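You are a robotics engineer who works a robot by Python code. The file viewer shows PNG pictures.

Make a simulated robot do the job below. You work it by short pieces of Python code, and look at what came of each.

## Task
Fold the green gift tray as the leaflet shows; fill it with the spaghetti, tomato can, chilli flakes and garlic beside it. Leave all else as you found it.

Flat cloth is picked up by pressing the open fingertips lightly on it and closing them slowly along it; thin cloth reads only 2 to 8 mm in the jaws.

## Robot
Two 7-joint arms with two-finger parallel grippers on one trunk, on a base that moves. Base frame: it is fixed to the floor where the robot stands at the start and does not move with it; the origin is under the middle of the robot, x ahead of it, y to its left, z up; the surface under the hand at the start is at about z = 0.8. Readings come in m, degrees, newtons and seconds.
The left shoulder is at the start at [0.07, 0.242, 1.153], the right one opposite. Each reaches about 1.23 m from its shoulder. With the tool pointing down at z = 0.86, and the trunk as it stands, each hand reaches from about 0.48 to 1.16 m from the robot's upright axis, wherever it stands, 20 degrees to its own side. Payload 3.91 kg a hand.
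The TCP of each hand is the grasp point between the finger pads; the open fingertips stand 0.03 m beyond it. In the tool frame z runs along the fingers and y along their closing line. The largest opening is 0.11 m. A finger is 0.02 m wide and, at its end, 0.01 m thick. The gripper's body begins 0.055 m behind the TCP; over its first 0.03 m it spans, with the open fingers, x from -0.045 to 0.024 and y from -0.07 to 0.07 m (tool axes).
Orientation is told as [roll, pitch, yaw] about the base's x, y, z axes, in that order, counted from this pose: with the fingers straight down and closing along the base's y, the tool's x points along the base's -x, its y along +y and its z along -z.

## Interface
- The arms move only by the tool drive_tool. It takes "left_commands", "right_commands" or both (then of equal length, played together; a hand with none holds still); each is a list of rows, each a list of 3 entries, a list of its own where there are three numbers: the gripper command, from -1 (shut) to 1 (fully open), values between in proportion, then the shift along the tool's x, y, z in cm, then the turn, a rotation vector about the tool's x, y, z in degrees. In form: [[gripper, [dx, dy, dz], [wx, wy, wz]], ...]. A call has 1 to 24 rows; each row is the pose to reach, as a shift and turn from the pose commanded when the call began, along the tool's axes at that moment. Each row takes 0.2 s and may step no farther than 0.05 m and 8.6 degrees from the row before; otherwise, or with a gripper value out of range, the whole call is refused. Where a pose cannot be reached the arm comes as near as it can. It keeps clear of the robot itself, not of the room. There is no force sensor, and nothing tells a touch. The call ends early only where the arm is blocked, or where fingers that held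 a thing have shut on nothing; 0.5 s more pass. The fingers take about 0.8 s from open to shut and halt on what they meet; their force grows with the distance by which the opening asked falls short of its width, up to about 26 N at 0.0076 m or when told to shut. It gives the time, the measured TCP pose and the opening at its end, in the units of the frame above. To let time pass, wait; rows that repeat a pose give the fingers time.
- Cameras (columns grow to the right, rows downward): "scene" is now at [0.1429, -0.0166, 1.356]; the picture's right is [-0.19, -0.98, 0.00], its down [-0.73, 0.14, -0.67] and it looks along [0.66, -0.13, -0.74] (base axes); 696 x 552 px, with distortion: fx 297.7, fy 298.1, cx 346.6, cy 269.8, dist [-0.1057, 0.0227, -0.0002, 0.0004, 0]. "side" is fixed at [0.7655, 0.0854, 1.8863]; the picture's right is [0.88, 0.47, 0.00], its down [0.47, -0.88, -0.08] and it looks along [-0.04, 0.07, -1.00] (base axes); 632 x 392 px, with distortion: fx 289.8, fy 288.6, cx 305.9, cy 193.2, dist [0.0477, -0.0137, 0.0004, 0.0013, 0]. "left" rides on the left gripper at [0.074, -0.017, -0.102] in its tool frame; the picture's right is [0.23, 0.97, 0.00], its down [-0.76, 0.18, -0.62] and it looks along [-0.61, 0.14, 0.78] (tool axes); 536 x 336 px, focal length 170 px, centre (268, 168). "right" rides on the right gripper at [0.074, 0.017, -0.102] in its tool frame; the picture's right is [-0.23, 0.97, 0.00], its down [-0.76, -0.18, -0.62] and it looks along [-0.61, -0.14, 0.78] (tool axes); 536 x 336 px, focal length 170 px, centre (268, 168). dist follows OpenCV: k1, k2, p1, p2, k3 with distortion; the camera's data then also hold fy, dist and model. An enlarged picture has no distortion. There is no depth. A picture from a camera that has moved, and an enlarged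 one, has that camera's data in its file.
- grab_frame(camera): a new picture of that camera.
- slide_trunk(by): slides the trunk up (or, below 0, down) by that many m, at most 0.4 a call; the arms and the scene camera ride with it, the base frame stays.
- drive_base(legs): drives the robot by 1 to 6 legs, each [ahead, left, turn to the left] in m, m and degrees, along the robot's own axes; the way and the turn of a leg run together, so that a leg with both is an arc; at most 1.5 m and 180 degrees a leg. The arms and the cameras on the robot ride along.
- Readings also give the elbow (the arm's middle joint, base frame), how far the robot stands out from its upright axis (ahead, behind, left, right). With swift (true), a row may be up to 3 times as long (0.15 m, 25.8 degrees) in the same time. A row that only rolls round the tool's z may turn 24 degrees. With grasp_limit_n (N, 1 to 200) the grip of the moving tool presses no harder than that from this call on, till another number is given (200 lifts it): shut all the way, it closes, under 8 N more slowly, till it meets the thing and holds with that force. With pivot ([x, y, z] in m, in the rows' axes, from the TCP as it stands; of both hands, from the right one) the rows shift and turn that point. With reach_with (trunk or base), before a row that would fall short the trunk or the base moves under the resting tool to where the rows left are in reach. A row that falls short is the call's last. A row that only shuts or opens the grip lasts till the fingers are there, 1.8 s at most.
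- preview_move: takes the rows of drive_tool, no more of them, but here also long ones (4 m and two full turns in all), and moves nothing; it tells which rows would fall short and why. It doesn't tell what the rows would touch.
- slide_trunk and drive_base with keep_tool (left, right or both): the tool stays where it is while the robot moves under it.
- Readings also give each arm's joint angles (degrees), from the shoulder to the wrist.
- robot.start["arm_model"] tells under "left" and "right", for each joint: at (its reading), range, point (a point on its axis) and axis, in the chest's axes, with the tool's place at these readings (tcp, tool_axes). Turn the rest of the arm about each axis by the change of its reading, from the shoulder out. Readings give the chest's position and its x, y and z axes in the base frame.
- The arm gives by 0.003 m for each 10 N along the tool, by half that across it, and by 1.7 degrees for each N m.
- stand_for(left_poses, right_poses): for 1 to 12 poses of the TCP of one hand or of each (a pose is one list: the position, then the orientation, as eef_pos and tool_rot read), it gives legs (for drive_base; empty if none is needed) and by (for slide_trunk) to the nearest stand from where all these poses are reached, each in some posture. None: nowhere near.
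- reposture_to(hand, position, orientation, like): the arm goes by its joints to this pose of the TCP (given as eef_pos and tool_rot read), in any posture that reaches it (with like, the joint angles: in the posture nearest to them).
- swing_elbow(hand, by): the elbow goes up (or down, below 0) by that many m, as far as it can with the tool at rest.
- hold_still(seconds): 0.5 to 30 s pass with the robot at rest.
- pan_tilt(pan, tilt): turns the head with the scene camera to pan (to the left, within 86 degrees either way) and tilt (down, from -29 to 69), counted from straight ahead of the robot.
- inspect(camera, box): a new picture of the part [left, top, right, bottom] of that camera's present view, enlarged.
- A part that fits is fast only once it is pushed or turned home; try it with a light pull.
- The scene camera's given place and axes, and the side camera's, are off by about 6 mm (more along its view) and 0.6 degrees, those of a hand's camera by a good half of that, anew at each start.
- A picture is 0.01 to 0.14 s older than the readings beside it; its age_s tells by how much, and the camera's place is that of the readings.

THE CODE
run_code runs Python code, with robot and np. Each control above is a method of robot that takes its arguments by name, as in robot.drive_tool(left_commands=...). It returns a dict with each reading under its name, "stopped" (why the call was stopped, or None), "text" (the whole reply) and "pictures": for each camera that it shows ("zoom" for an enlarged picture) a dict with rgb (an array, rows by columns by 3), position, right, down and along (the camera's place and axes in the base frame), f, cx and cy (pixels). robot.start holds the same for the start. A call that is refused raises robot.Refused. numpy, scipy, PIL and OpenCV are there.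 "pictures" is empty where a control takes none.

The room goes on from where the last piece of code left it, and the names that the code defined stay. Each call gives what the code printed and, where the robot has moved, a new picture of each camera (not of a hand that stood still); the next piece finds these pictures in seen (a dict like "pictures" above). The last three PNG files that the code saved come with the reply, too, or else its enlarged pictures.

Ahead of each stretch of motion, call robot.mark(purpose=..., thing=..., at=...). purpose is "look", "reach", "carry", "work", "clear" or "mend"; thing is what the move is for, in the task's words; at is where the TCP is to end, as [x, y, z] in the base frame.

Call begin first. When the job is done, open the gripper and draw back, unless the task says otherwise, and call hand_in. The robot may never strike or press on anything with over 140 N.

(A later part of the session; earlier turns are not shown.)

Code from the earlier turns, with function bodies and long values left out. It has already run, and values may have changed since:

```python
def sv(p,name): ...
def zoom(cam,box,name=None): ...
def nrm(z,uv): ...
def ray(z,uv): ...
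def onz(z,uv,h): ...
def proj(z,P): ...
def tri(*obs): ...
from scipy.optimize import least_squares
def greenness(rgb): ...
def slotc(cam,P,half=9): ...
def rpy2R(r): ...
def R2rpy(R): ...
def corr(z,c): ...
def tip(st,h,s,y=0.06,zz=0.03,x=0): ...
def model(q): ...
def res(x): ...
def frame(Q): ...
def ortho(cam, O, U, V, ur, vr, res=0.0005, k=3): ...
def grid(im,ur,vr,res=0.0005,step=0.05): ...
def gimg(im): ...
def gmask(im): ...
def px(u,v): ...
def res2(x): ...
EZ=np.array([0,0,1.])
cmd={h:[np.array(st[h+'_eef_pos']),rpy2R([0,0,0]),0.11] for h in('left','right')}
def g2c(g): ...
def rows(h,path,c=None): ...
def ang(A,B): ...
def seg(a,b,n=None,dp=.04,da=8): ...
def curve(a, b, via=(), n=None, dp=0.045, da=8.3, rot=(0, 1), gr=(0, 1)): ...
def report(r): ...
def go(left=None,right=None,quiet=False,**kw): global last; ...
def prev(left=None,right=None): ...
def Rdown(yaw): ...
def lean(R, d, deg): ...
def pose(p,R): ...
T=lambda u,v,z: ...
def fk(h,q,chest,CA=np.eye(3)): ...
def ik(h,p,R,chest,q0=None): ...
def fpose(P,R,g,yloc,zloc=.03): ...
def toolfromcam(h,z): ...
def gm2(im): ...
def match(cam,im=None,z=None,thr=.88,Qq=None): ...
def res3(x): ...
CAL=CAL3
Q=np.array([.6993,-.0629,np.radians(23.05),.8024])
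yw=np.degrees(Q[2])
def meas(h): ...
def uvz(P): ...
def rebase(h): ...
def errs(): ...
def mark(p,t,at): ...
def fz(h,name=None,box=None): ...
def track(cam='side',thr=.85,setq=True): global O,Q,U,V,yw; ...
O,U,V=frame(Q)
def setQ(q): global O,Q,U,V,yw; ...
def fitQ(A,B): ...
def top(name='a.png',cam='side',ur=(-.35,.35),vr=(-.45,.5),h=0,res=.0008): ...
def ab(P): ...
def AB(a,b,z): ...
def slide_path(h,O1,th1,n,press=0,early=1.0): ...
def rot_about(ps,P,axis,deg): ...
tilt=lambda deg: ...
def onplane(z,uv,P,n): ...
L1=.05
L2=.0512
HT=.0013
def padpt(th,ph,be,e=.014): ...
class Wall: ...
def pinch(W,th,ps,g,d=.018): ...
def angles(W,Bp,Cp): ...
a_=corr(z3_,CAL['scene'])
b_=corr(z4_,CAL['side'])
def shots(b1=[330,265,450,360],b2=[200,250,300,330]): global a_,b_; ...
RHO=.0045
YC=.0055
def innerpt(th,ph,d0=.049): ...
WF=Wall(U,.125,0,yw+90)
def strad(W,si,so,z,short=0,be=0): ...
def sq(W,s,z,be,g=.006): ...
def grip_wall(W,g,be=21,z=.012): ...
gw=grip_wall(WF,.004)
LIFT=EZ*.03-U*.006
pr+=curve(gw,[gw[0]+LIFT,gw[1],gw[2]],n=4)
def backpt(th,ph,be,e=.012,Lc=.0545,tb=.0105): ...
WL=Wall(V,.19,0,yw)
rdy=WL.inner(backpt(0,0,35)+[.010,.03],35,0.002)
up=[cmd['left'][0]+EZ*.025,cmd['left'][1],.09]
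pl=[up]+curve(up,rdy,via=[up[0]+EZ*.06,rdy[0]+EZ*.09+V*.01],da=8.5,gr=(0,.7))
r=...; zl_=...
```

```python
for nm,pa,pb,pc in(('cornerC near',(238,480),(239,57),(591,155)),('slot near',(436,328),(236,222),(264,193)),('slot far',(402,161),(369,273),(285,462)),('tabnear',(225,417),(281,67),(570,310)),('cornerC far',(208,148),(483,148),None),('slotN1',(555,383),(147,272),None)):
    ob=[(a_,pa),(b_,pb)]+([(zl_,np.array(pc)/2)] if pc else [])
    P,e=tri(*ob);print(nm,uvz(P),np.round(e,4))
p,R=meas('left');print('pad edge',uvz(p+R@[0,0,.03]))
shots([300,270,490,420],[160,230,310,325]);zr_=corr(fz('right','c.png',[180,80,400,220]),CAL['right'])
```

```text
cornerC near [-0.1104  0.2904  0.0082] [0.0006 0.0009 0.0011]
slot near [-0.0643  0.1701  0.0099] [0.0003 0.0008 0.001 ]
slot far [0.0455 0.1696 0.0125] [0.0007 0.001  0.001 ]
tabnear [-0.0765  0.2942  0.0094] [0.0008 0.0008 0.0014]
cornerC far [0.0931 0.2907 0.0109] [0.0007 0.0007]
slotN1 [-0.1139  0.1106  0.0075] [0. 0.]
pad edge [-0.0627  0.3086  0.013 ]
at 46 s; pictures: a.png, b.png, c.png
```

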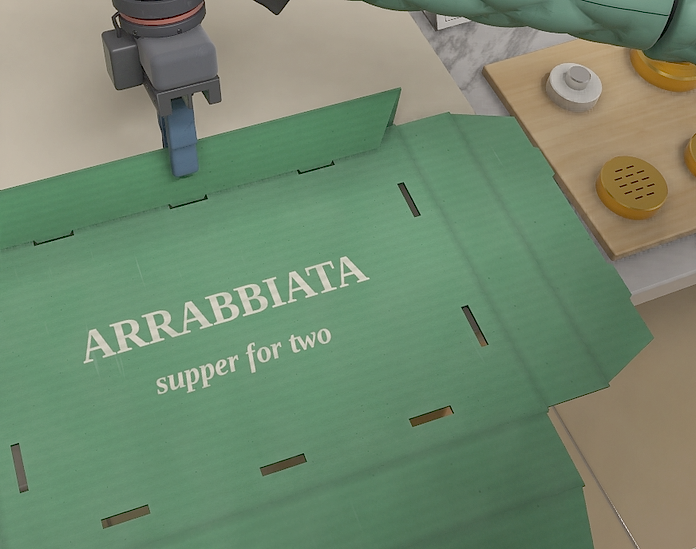

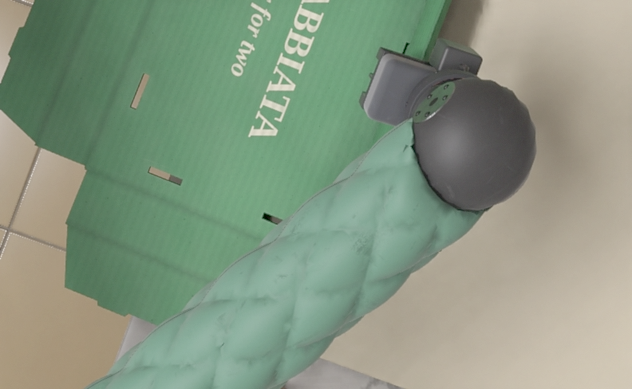

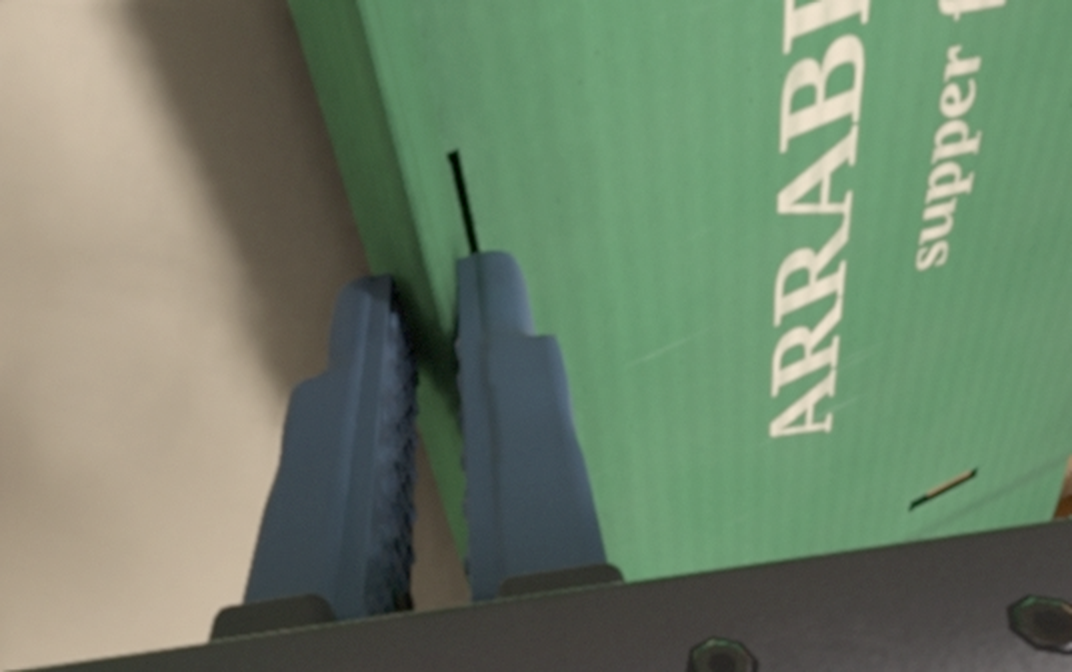

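```python
rebase('left')
Qn=Q.copy();Qn[:2]+=(U*-.009)[:2];setQ(Qn)
WL=Wall(V,.19,0,yw);WL.off=-.055*(WL.t@U)
p0,R0_,g0=cmd['right']
pr=[[p0+EZ*d,R0_,0.0] for d in(.010,.020,.020,.020,.008,-.006,-.016)]
pl=[cmd['left'],WL.inner(backpt(0,0,35,.014)+[.008,.029],35,0),WL.inner(backpt(0,0,35,.014)+[.002,.029],35,0),WL.inner(backpt(0,0,35,.014)+[-.0005,.030],35,0)]
K=[(14,8,35,0),(18,10,35,0),(25,13,33,0),(35,15,28,0),(46,17,21,0),(57,19,14,0),(68,21,7,.014),(78,24,0,.032),(85,28,0,.046)]
for th,ph,be,g in K: pl.append(WL.inner(backpt(th,ph,be,.014),be,g));print(th,ph,backpt(th,ph,be,.014))
r=prev(pl,pr)
if 'every row' in r['text']:
    mark('work','green gift tray, left wall',pl[-1][0]);r=go(pl,pr);errs();track('side',setq=False);shots([235,300,375,430],[190,140,310,220]);zl_=corr(fz('left','c.png',[100,0,440,220]),CAL['left'])
```

```text
14 8 [0.0997 0.0128]
18 10 [0.0964 0.0214]
25 13 [0.0898 0.0352]
35 15 [0.0792 0.0512]
46 17 [0.065 0.066]
57 19 [0.048  0.0772]
68 21 [0.0302 0.0843]
78 24 [0.0124 0.0874]
85 28 [-0.0017  0.086 ]
every row is in reach
left [0.4628 0.0957 0.9187] err mm [0.4 0.3 0.3] rot [0.0, -0.1, 7.5] aerr 0.2 gap 0.0459 [43.9, 42.0, -79.0, 141.6, 51.6, -102.1, 97.8]
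right [ 0.6763 -0.0932  0.8605] err mm [ 2.5 -2.2  4.1] rot [21.3, 0.4, 97.7] aerr 0.6 gap 0.0094 [51.7, 38.0, -74.8, 108.2, 77.0, -100.5, -28.1]
t 48.8 chest [0.0827, 0.0021, 1.3309] stopped None
left cam err uvz mm [-0.5 -0.9 -0.1] rot [-0.08 -0.14 -0.15] tcp uvz [-0.0555  0.2111  0.1159]
right cam err uvz mm [-0.1 -2.6  4.4] rot [-0.35  0.45 -0.2 ] tcp uvz [ 0.1308 -0.0024  0.0584]
side n 13 shift uv mm -1.1 -4.8  turn 0.61 res {0: 0.2, 1: 0.1, 2: 0.1, 3: 0.1, 4: 0.2, 5: 0.2, 6: 0.1, 7: 0.0, 8: 0.1, 18: 0.6, 19: 0.6, 20: 0.5, 24: 0.7}
at 49 s; pictures: scene, right, left, side, a.png, b.png, c.png
```

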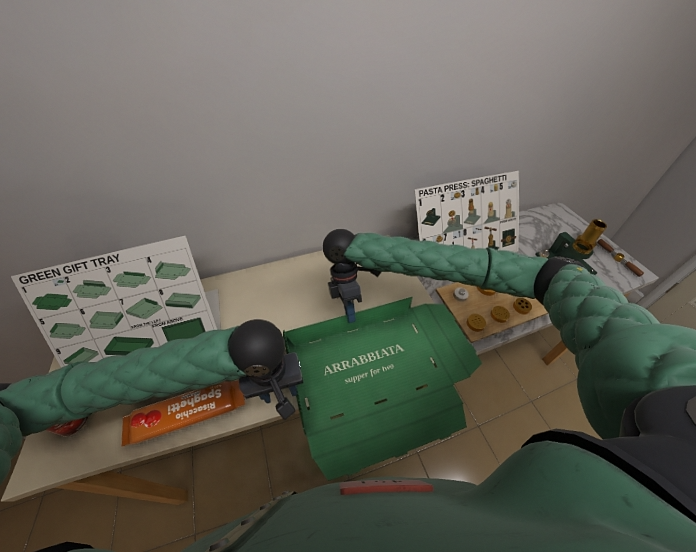

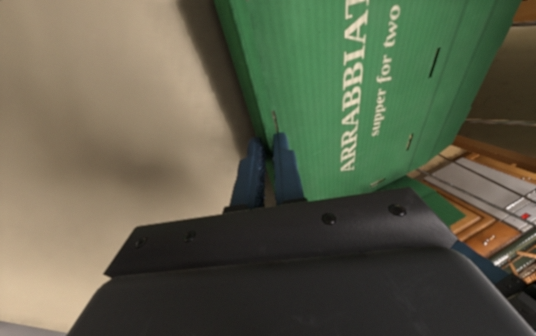

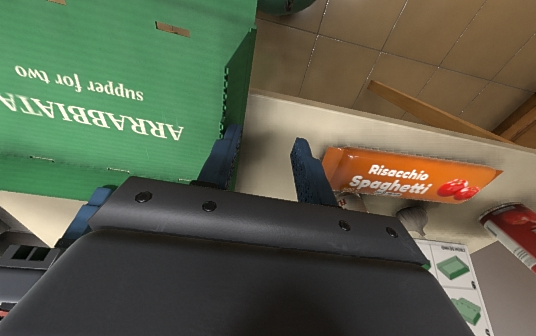

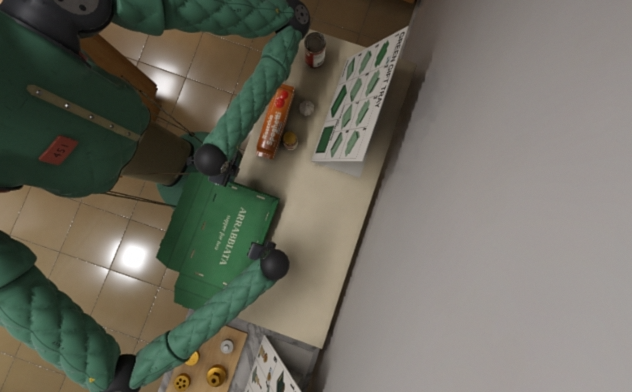

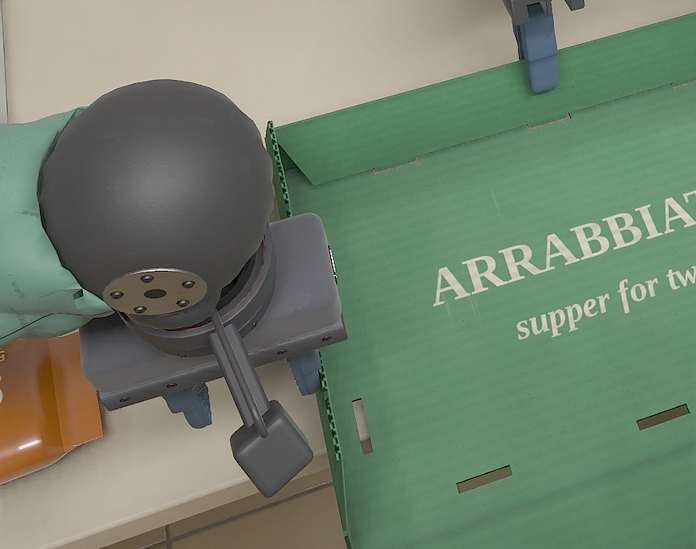

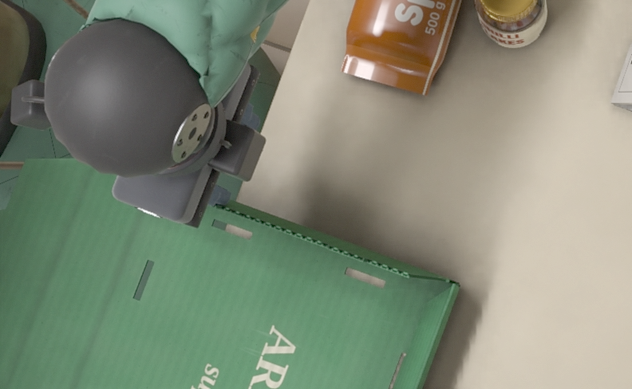

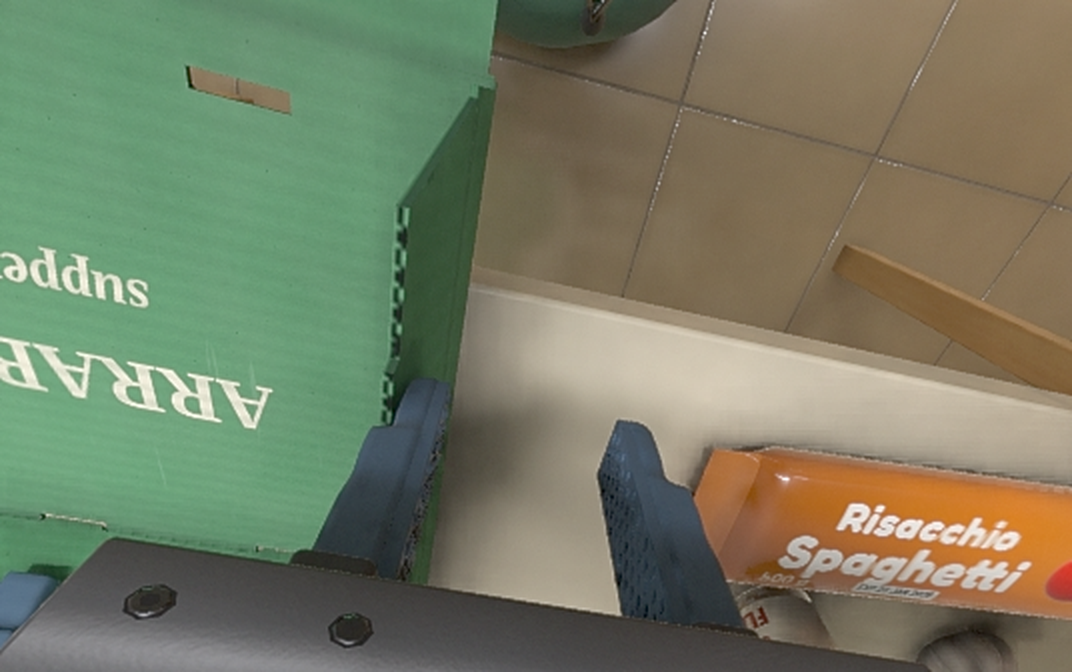

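```python
track('side');WL=Wall(V,.19,0,yw);WL.off=-.055*(WL.t@U)
print('slot',uvz(tri((a_,(484,478)),(b_,(144,280)),(zl_,(239/2,90/2)))[0]))
Bp=onplane(zl_,(487/2,89/2),T(-.123,0,0),U);Cp=onplane(zl_,(403/2,207/2),T(-.102,0,0),U)
angles(WL,Bp,Cp)
angles(WL,Bp,tri((a_,(346,538)),(zl_,(403/2,207/2)))[0])
p,R=meas('left');print('pad edge',WL.sz(p+R@[0,-.0237,.03]))
```

```text
side n 13 shift uv mm -1.1 -4.8  turn 0.61 res {0: 0.2, 1: 0.1, 2: 0.1, 3: 0.1, 4: 0.2, 5: 0.2, 6: 0.1, 7: 0.0, 8: 0.1, 18: 0.7, 19: 0.6, 20: 0.5, 24: 0.7}
slot [-0.1053  0.1096  0.0008]
B [-0.0106 -0.1214  0.123 ] C [-0.0116  0.0908  0.102 ] th -95 ps 90 ph 185
B [-0.0106 -0.1214  0.123 ] C [-0.008   0.0776  0.1153] th -95 ps 89 ph 184
pad edge [0.0028 0.0859 0.0521]
at 49 s; pictures: 884_zoom.png, 885_zoom.png, 886_zoom.png
```

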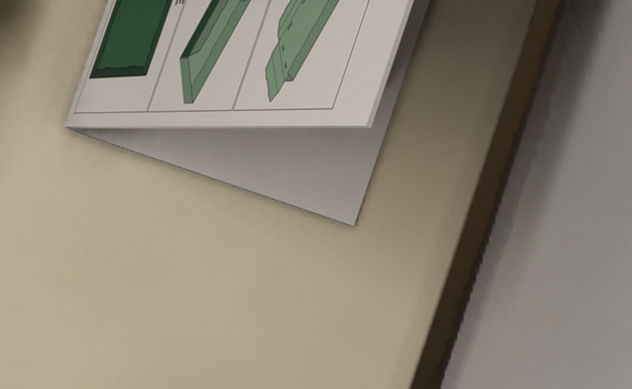

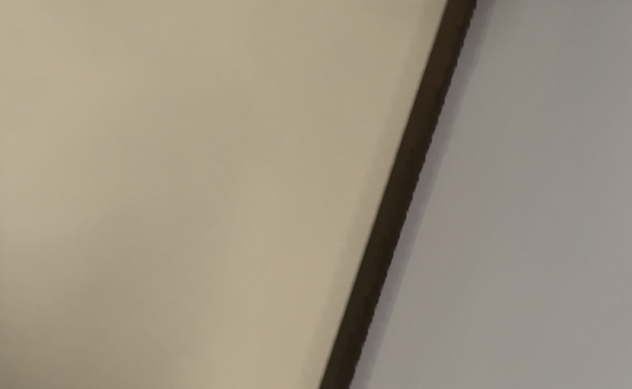

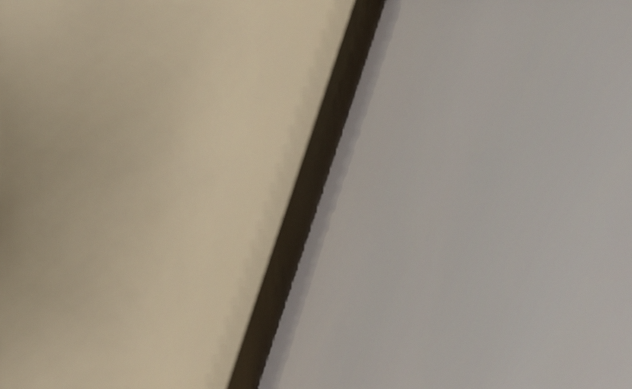

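```python
Bp=onz(zl_,(487/2,89/2),.8024+.049);Cp=onz(zl_,(403/2,207/2),.8024+.098)
angles(WL,Bp,Cp)
print('tab',WL.sz(onz(zl_,(388/2,380/2),.8024+.101)),'pad',WL.sz(onz(zl_,(449/2,384/2),.8024+.086)),'back',WL.sz(onz(zl_,(409/2,386/2),.8024+.092)))
print('far end C',WL.sz(tri((a_,(270,122)),(b_,(443,281)))[0]),'B',WL.sz(onz(b_,(456,281),.8024+.049)))
z=fz('left','a.png',[200,100,290,160])
```

```text
B [-0.0001  0.049   0.1245] C [-0.0103  0.098   0.1034] th 90 ps 102 ph 12
tab [-0.0108  0.101   0.0672] pad [0.0026 0.086  0.062 ] back [-0.007   0.092   0.0621]
far end C [-0.0051  0.0672 -0.1205] B [ 0.0001  0.049  -0.1271]
at 49 s; pictures: a.png
```

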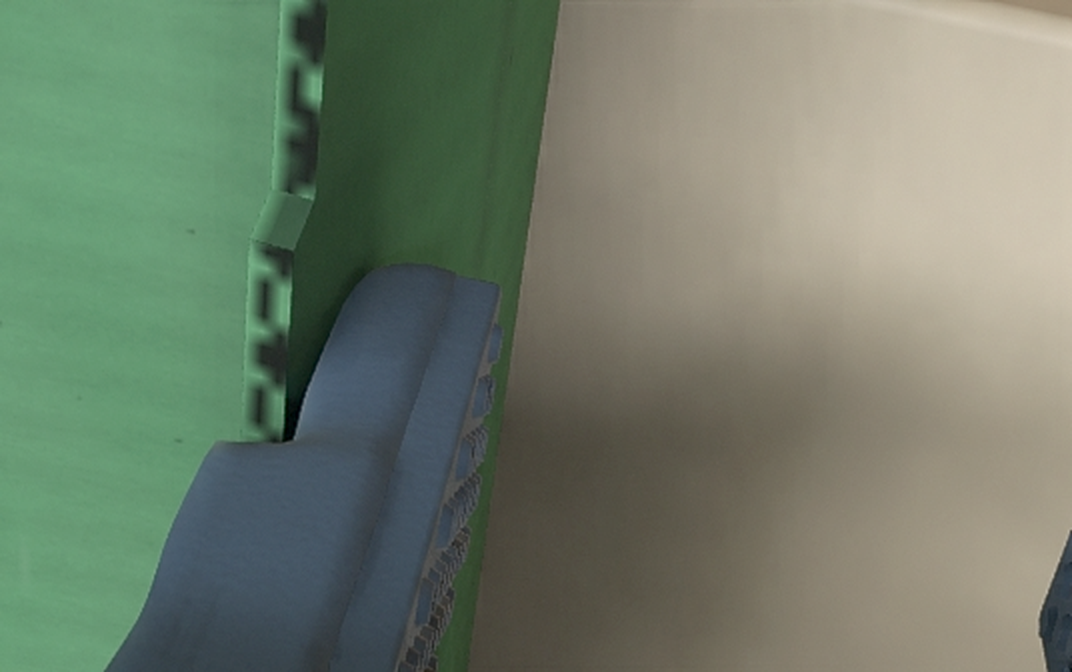

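```python
GL=.044
pl=[WL.inner(innerpt(th,ph,.043)+[-.001,0],0,GL) for th,ph in((92,22),(92,34),(92,47))]
r=go(left=pl);errs();track('side',setq=False);zl_=corr(fz('left','c.png',[100,0,440,220]),CAL['left'])
```

```text
left [0.4624 0.0688 0.9096] err mm [-0.4  1.3  3. ] rot [0.0, -0.1, 8.1] aerr 0.2 gap 0.0454 [43.3, 38.3, -79.7, 139.7, 50.3, -103.1, 99.5]
right [ 0.6763 -0.0932  0.8605] err mm [ 2.5 -2.2  4.1] rot [21.2, 0.2, 98.0] aerr 0.7 gap 0.0095 [51.6, 38.0, -74.7, 108.2, 77.1, -100.4, -28.5]
t 49.9 chest [0.0822, 0.0018, 1.331] stopped None
left cam err uvz mm [2.  0.1 2. ] rot [ 0.1  -0.09 -0.16] tcp uvz [-0.053   0.1898  0.1063]
right cam err uvz mm [-0.1 -2.9  3.1] rot [-0.28  0.36 -0.44] tcp uvz [0.1319 0.0006 0.0571]
side n 13 shift uv mm -0.1 -1.8  turn 0.84 res {0: 0.1, 1: 0.1, 2: 0.1, 3: 0.1, 4: 0.2, 5: 0.2, 6: 0.1, 7: 0.1, 8: 0.1, 18: 0.7, 19: 0.6, 20: 0.6, 24: 0.6}
at 50 s; pictures: scene, left, side, c.png
```

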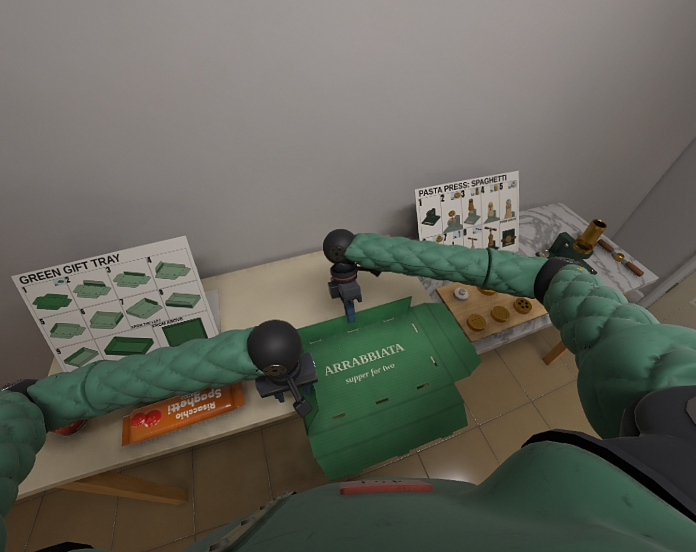

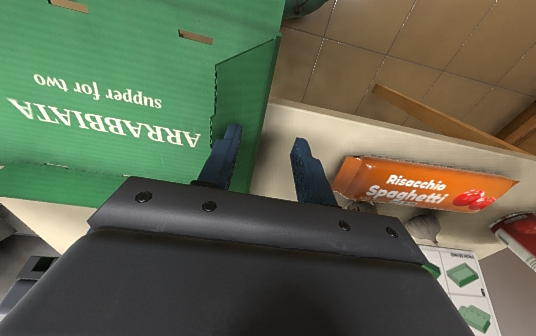

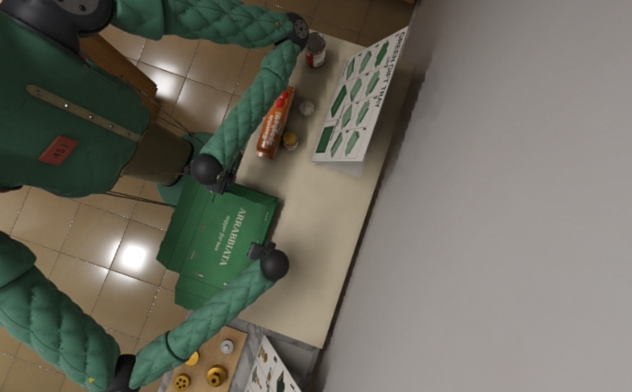

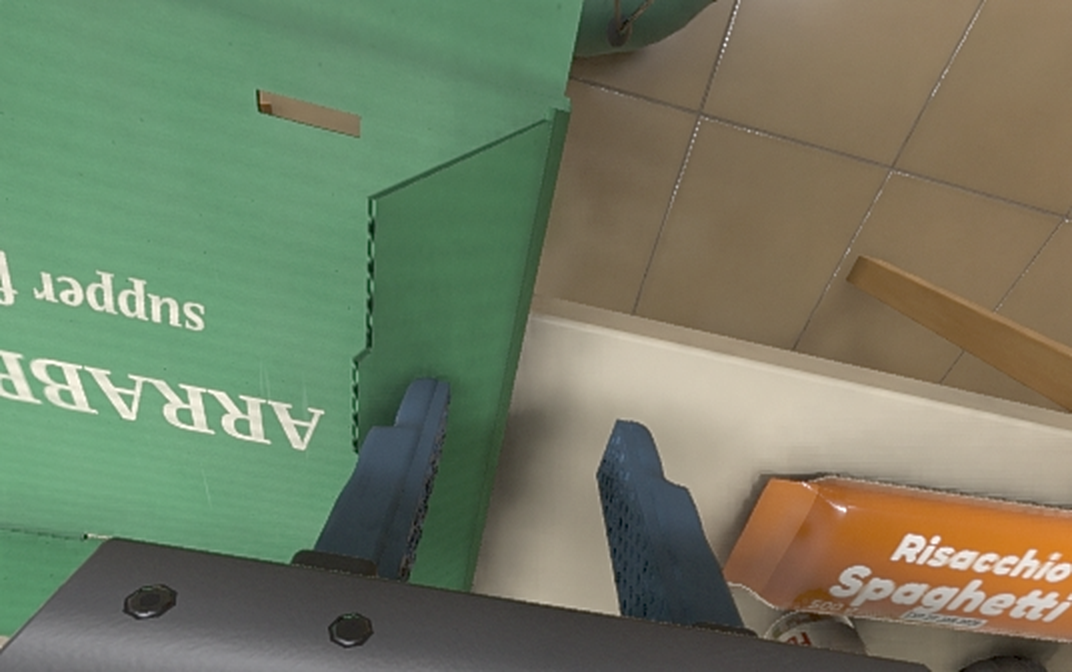

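```python
track('side');WL=Wall(V,.19,0,yw);WL.off=-.052*(WL.t@U)
def fitang(W,z,uvB,uvC,tB,tC):
    def f(x):
        t,ps=np.radians(x);B=np.array([L1*np.cos(t),-HT+L1*np.sin(t)]);C=B+L2*np.array([np.cos(ps),np.sin(ps)])
        P=lambda q,tt:W.A+W.n*q[0]+EZ*q[1]+W.t*tt
        return np.r_[proj(z,P(B,tB))-uvB,proj(z,P(C,tC))-uvC]
    s=least_squares(f,[90,130]);print('th,ps',s.x,s.fun);return s.x
fitang(WL,zl_,np.array((552,112))/2,np.array((371,199))/2,.123,.102)
p,R=meas('left');print('pad edge',WL.sz(p+R@[0,-.0234,.03]))
sv(zl_,'a.png')
```

```text
side n 13 shift uv mm -0.1 -1.8  turn 0.84 res {0: 0.1, 1: 0.1, 2: 0.1, 3: 0.1, 4: 0.2, 5: 0.2, 6: 0.1, 7: 0.1, 8: 0.1, 18: 0.6, 19: 0.6, 20: 0.6, 24: 0.6}
th,ps [ 98.7348 130.0127] [ 0.4374 -2.9423  0.8187 -1.7777]
pad edge [-0.0211  0.0763  0.0502]
at 50 s; pictures: a.png
```

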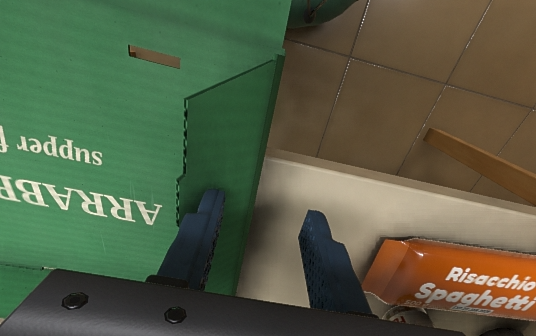

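```python
pl=[WL.inner(innerpt(th,ph,.0404)+[-.001,-.003],0,.042) for th,ph in((99,42),(99,55),(98,68),(96,82),(94,98))]
print([innerpt(th,ph,.0404) for th,ph in((99,42),(99,55),(98,68),(96,82),(94,98))])
r=go(left=pl);errs();track('side');WL=Wall(V,.19,0,yw);WL.off=-.052*(WL.t@U);zl_=corr(fz('left','c.png',[100,0,440,220]),CAL['left'])
p,R=meas('left');print('pad edge',WL.sz(p+R@[0,-.0217,.03]))
```

```text
[array([-0.027,  0.071]), array([-0.0316,  0.0643]), array([-0.0335,  0.0577]), array([-0.033 ,  0.0509]), array([-0.031 ,  0.0441])]
left [0.4649 0.0537 0.8762] err mm [ 0.1 -1.4  2.7] rot [-0.6, -0.1, 8.5] aerr 0.7 gap 0.0427 [41.9, 37.2, -81.8, 136.7, 46.9, -100.4, 99.1]
right [ 0.6763 -0.0933  0.8605] err mm [ 2.5 -2.3  4.1] rot [21.1, 0.1, 97.9] aerr 0.5 gap 0.0095 [51.6, 38.0, -74.7, 108.2, 77.1, -100.4, -28.4]
t 51.3 chest [0.085, 0.0001, 1.3319] stopped None
left cam err uvz mm [ 1.  -2.3  2.6] rot [ 0.65 -0.14  0.36] tcp uvz [-0.051   0.1775  0.0737]
right cam err uvz mm [-0.2 -2.9  3.1] rot [-0.25  0.25 -0.4 ] tcp uvz [0.1321 0.0005 0.0571]
side n 13 shift uv mm -0.0 -0.1  turn 0.05 res {0: 0.1, 1: 0.1, 2: 0.1, 3: 0.1, 4: 0.2, 5: 0.2, 6: 0.1, 7: 0.0, 8: 0.1, 18: 0.5, 19: 0.6, 20: 0.6, 24: 0.6}
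pad edge [-0.0345  0.0439  0.0509]
at 51 s; pictures: scene, left, side, c.png
```

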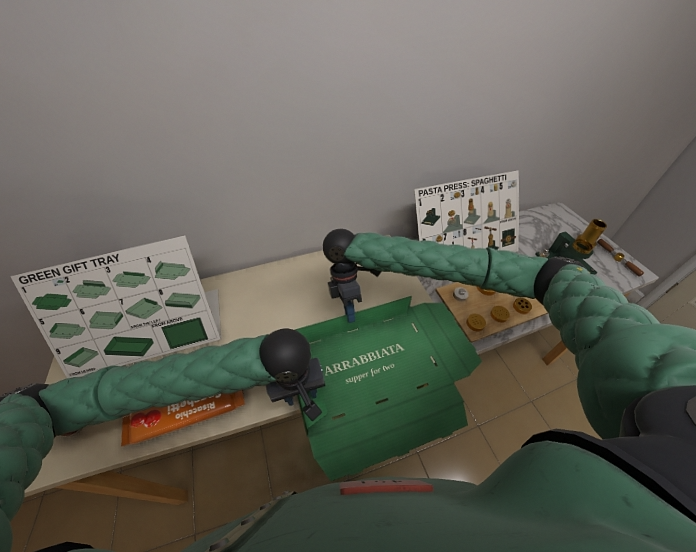

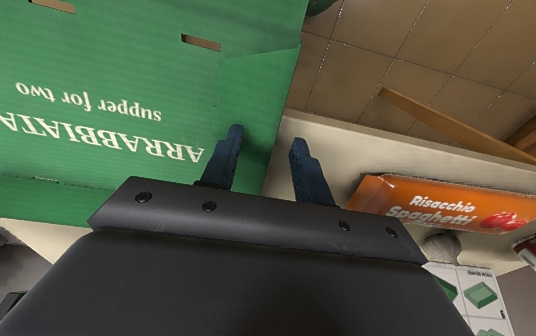

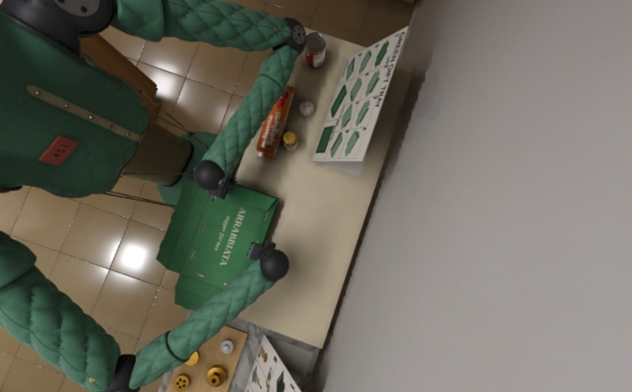

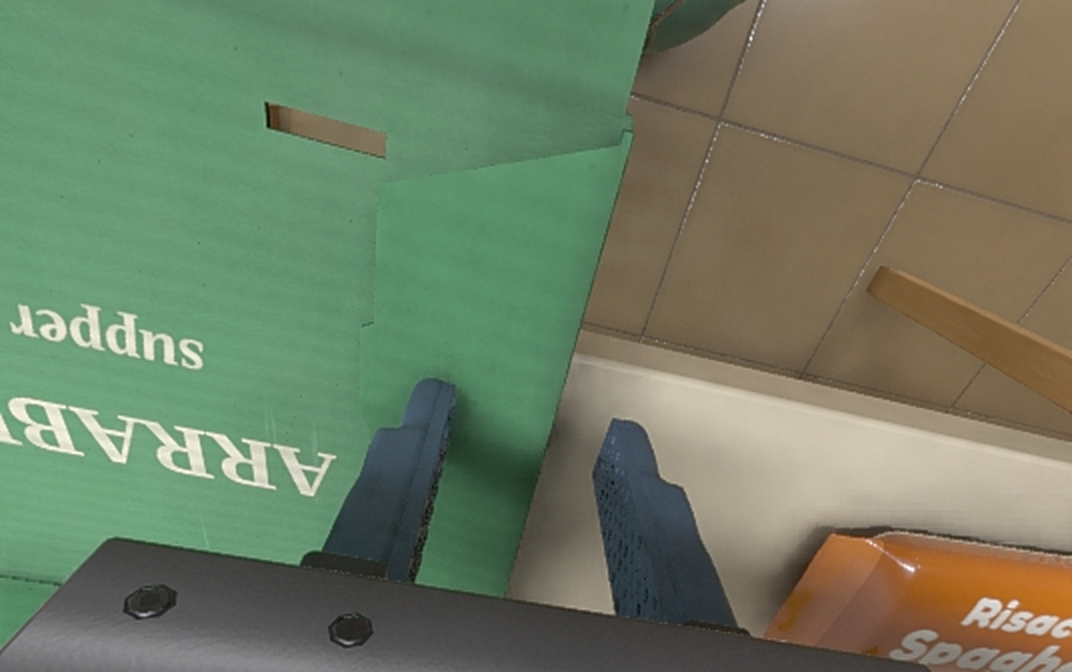

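```python
def finish(W): return [strad(W,-.030,.004,.033),strad(W,-.027,.003,.0255,.002),strad(W,-.0228,.004,.018,.004),strad(W,-.019,.005,.011,.005,2),sq(W,-.0055,.011,4.5),sq(W,-.0045,.012,7)]
pl=finish(WL)
mark('work','green gift tray, left wall',pl[-1][0])
r=go(left=pl);errs();zl_=corr(fz('left','c.png',[150,0,400,200]),CAL['left']);shots([235,300,375,430],[190,140,310,220])
```

```text
left [0.463  0.0635 0.847 ] err mm [-0.2 -0.8  2.8] rot [-7.1, -0.1, 8.8] aerr 0.1 gap 0.0148 [38.4, 41.4, -81.5, 136.2, 43.0, -90.6, 95.7]
right [ 0.6762 -0.0932  0.8605] err mm [ 2.4 -2.2  4.1] rot [21.3, 0.0, 97.8] aerr 0.5 gap 0.0095 [51.6, 38.0, -74.6, 108.2, 77.2, -100.3, -28.4]
t 53.0 chest [0.0847, 0.0011, 1.332] stopped None
left cam err uvz mm [ 0.3 -0.8  2.5] rot [ 0.   -0.09  0.04] tcp uvz [-0.0517  0.1883  0.0443]
right cam err uvz mm [-0.1 -1.9  3.6] rot [-0.34  0.14 -0.37] tcp uvz [0.1322 0.0014 0.0576]
at 53 s; pictures: scene, left, side, c.png, a.png, b.png
```

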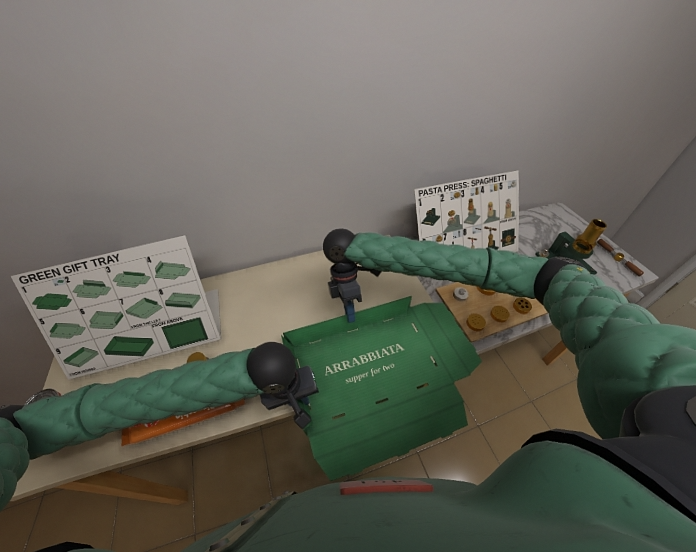

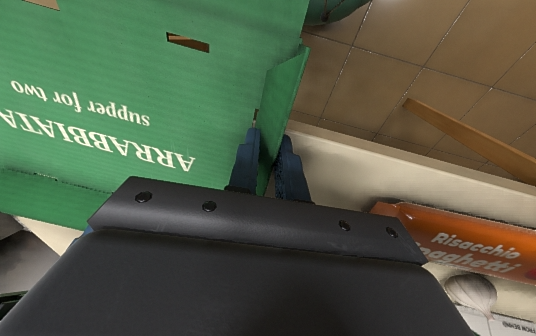

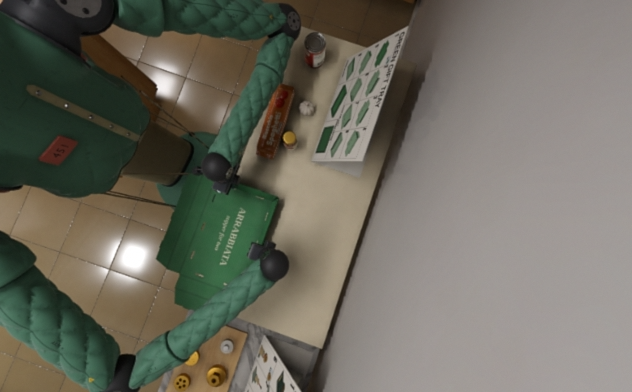

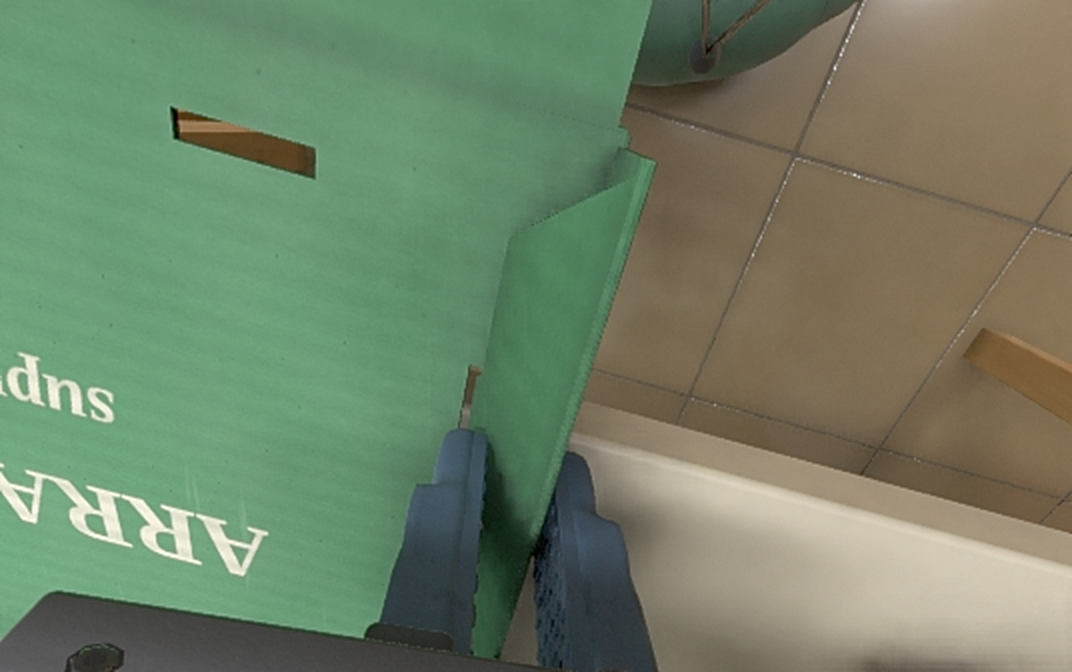

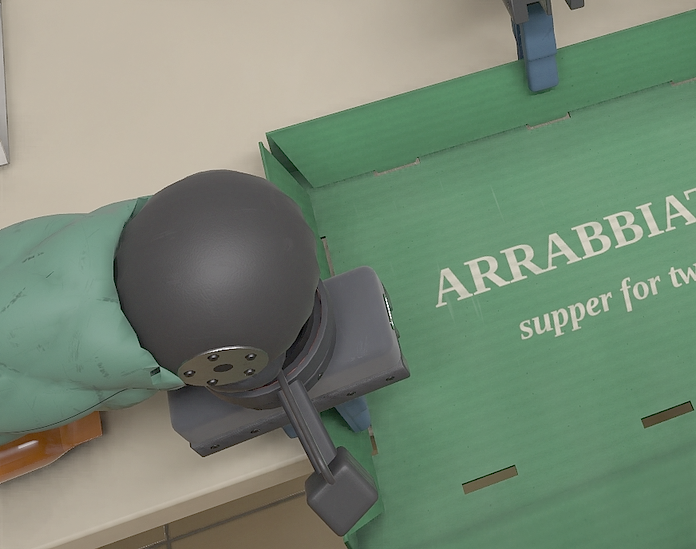

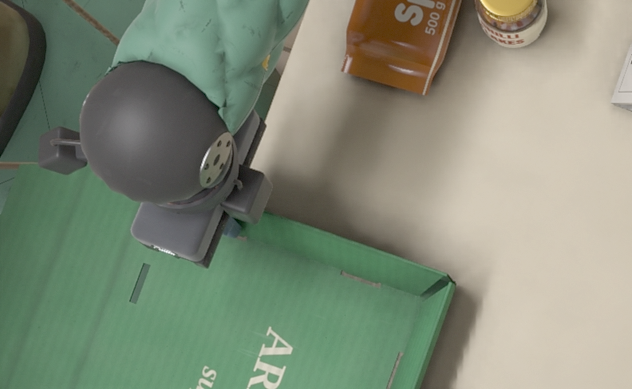

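```python
track('side');print(ab(O),yw)
def seat(W): return [sq(W,-.0065,.011,0),sq(W,-.0075,.012,0,.018),sq(W,-.008,.016,0,.03)]
hold=[T(.04,-.005,.03-.0065),Rdown(yw),.10]
a=sq(WL,-.008,.04,0,.036);b=[hold[0]+EZ*.012,hold[1],.10]
pl=seat(WL)+[a]+curve(a,b,via=[a[0]+EZ*.06,a[0]+EZ*.03-V*.05,b[0]+EZ*.06],gr=(.15,.7))+[hold]
WR=Wall(-V,.19,0,yw);WR.off=.055*(WR.t@U)
p0,R0_,_=cmd['right'];rdy=WR.inner(backpt(0,0,35,.013)+[.009,0],35,0)
c=[p0-R0_[:,2]*.038,R0_,.026]
pr=[cmd['right'],[p0+EZ*.003,R0_,.016],[p0-R0_[:,2]*.008,R0_,.026],c]+curve(c,rdy,via=[c[0]+EZ*.04,rdy[0]+EZ*.13-V*.02],da=8.5,gr=(0,.5))
print([np.round(uvz(p+R@[0,0,.03]),3).tolist() for p,R,g in pl]);print([np.round(uvz(p+R@[0,0,.03]),3).tolist() for p,R,g in pr])
r=prev(pl,pr)
if 'every row' in r['text']:
    mark('reach','green gift tray, right flap',rdy[0]);r=go(pl,pr);errs();track('side');shots([380,270,520,400],[170,170,330,330]);zr_=corr(fz('right','c.png',[140,0,440,200]),CAL['right'])
```

```text
side n 13 shift uv mm -0.1 0.1  turn -0.01 res {0: 0.1, 1: 0.1, 2: 0.1, 3: 0.1, 4: 0.2, 5: 0.2, 6: 0.1, 7: 0.1, 8: 0.1, 18: 0.5, 19: 0.7, 20: 0.5, 24: 0.6}
[0.0589 0.2651 0.8024] 8.808191382349149
[[-0.052, 0.183, 0.011], [-0.052, 0.182, 0.012], [-0.052, 0.182, 0.016], [-0.052, 0.182, 0.04], [-0.051, 0.174, 0.066], [-0.04, 0.142, 0.075], [-0.023, 0.104, 0.07], [-0.003, 0.066, 0.061], [0.017, 0.031, 0.048], [0.034, 0.005, 0.03], [0.04, -0.005, 0.005], [0.04, -0.005, -0.007]]
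[[0.122, 0.004, 0.026], [0.122, 0.004, 0.029], [0.125, 0.003, 0.033], [0.135, 0.003, 0.061], [0.131, -0.01, 0.075], [0.125, -0.033, 0.081], [0.117, -0.06, 0.085], [0.109, -0.089, 0.087], [0.1, -0.121, 0.087], [0.092, -0.154, 0.085], [0.083, -0.187, 0.08], [0.075, -0.22, 0.072], [0.068, -0.25, 0.061], [0.062, -0.277, 0.045], [0.057, -0.296, 0.025], [0.055, -0.305, 0.001], [0.055, -0.305, -0.019]]
every row is in reach
left [ 0.5834 -0.116   0.8322] err mm [-0.3 -2.7  6.3] rot [-0.1, -0.1, 9.0] aerr 0.2 gap 0.0996 [48.7, 17.5, -84.0, 112.0, 50.3, -97.0, 97.0]
right [ 0.647  -0.4234  0.8078] err mm [-0.1  0.9  0.2] rot [35.1, 0.0, 8.7] aerr 0.1 gap 0.0 [27.1, 74.4, -58.1, 105.8, 104.9, -56.3, 5.6]
t 57.6 chest [0.0821, -0.0039, 1.3325] stopped None
left cam err uvz mm [-0.2 -3.5  6.5] rot [ 0.05 -0.11 -0.16] tcp uvz [ 0.0398 -0.0085  0.03  ]
right cam err uvz mm [0.7 0.1 0.8] rot [ 0.05 -0.07  0.1 ] tcp uvz [ 0.0557 -0.3219  0.006 ]
side n 3 shift uv mm 1.0 -0.6  turn -0.39 res {18: 0.6, 19: 0.2, 20: 0.3}
at 58 s; pictures: scene, right, left, side, a.png, b.png, c.png
```

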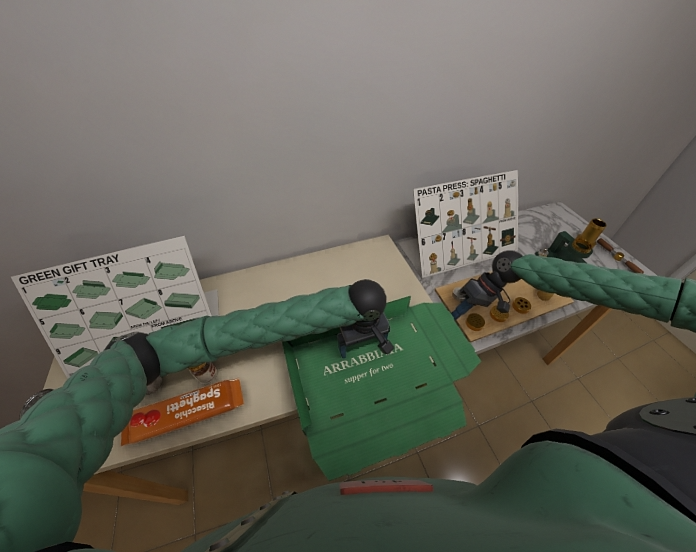

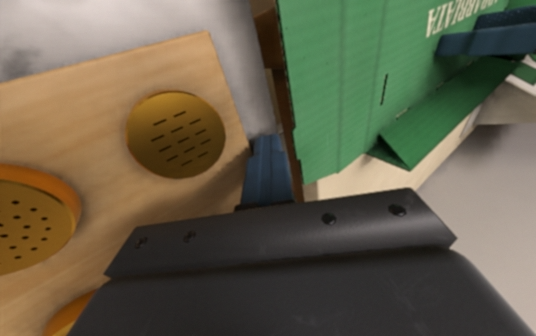

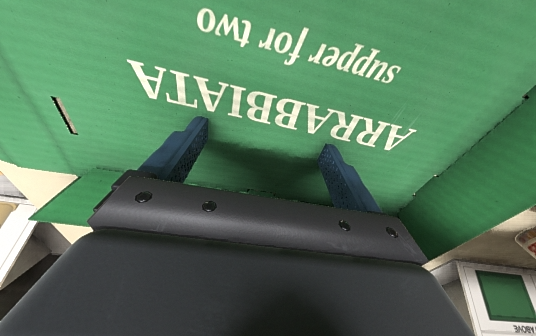

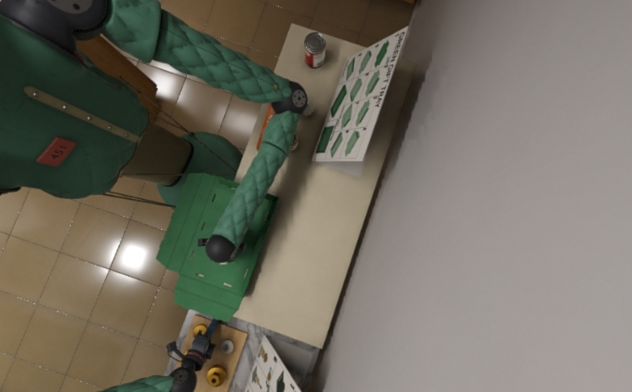

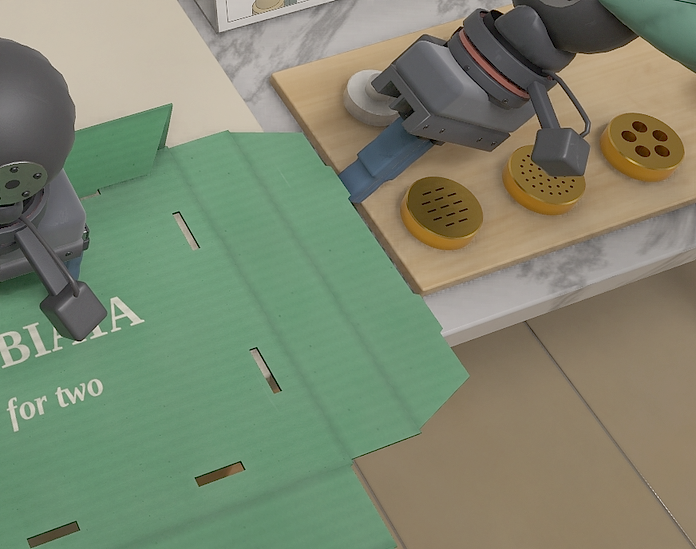

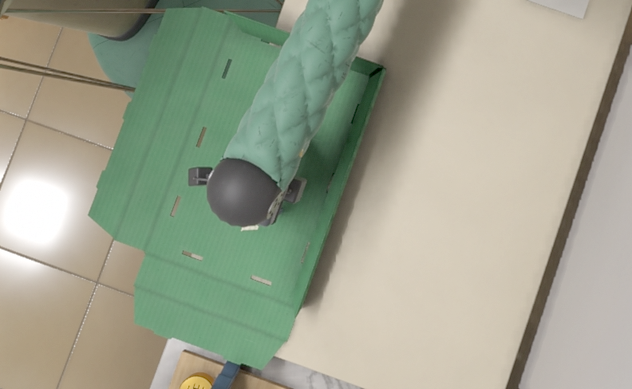

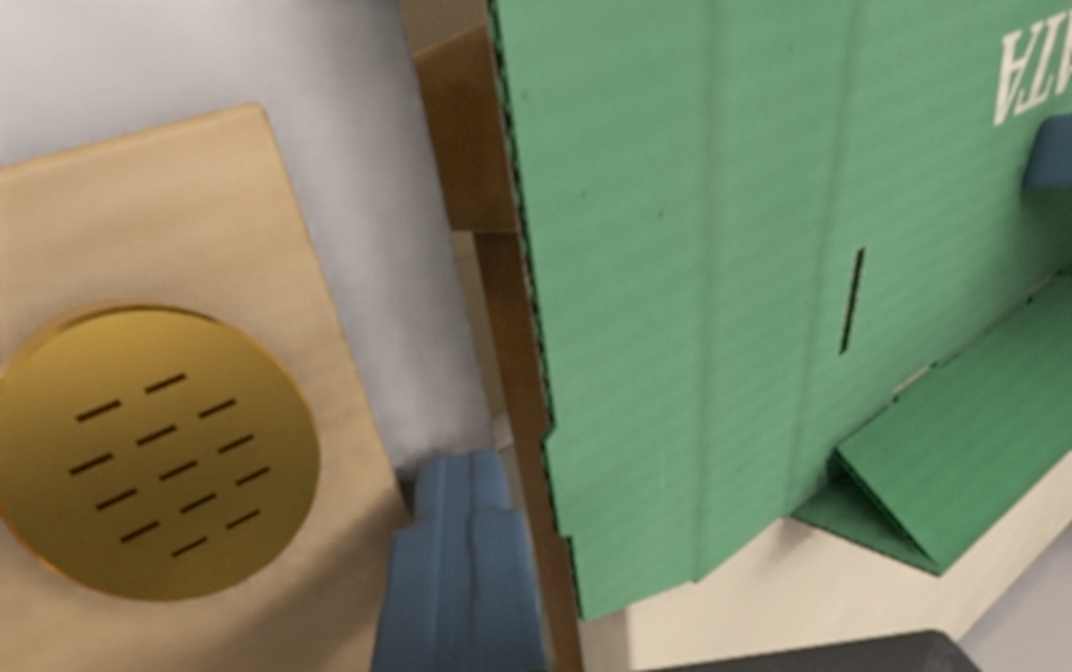

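```python
track('scene');WR=Wall(-V,.19,0,yw);WR.off=.055*(WR.t@U)
tb=[WR.sz(onz(zr_,np.array(uv)/2,.8024)) for uv in((548,440),(563,536))];print(tb,'slot',WR.sz(onz(zr_,(852/2,301/2),.8024)))
def raise_path(W,e=.0125,g=.046):
    K=[(0,0,35,0),(8,4,35,0),(19,7,34,0),(31,9,30,0),(43,10,24,0),(55,11,17,0),(67,12,10,0),(78,13,4,.015),(88,16,0,.032),(94,23,0,g),(97,33,0,g)]
    return [W.inner(backpt(th,ph,be,e)+[-.0008,0],be,g_) for th,ph,be,g_ in K]
pr=raise_path(WR)
r=prev(right=pr)
if 'every row' in r['text'] and abs(tb[0][0]-.1045)<.002:
    mark('work','green gift tray, right wall',pr[-1][0]);r=go(right=pr);errs();track('scene',setq=False);shots([380,270,520,400],[170,230,300,330]);zr_=corr(fz('right','c.png',[140,0,440,200]),CAL['right'])
```

```text
scene n 12 shift uv mm -0.6 1.4  turn 0.24 res {0: 0.1, 1: 0.1, 2: 0.2, 3: 0.2, 5: 0.4, 6: 0.1, 7: 0.1, 8: 0.3, 18: 0.8, 19: 0.2, 20: 2.4, 24: 0.9}
[array([0.1016, 0.    , 0.0438]), array([0.1015, 0.    , 0.0716])] slot [-0.0216  0.      0.0547]
every row is in reach
at 58 s; pictures: scene, side, 1052_zoom.png, 1053_zoom.png, 1054_zoom.png
```

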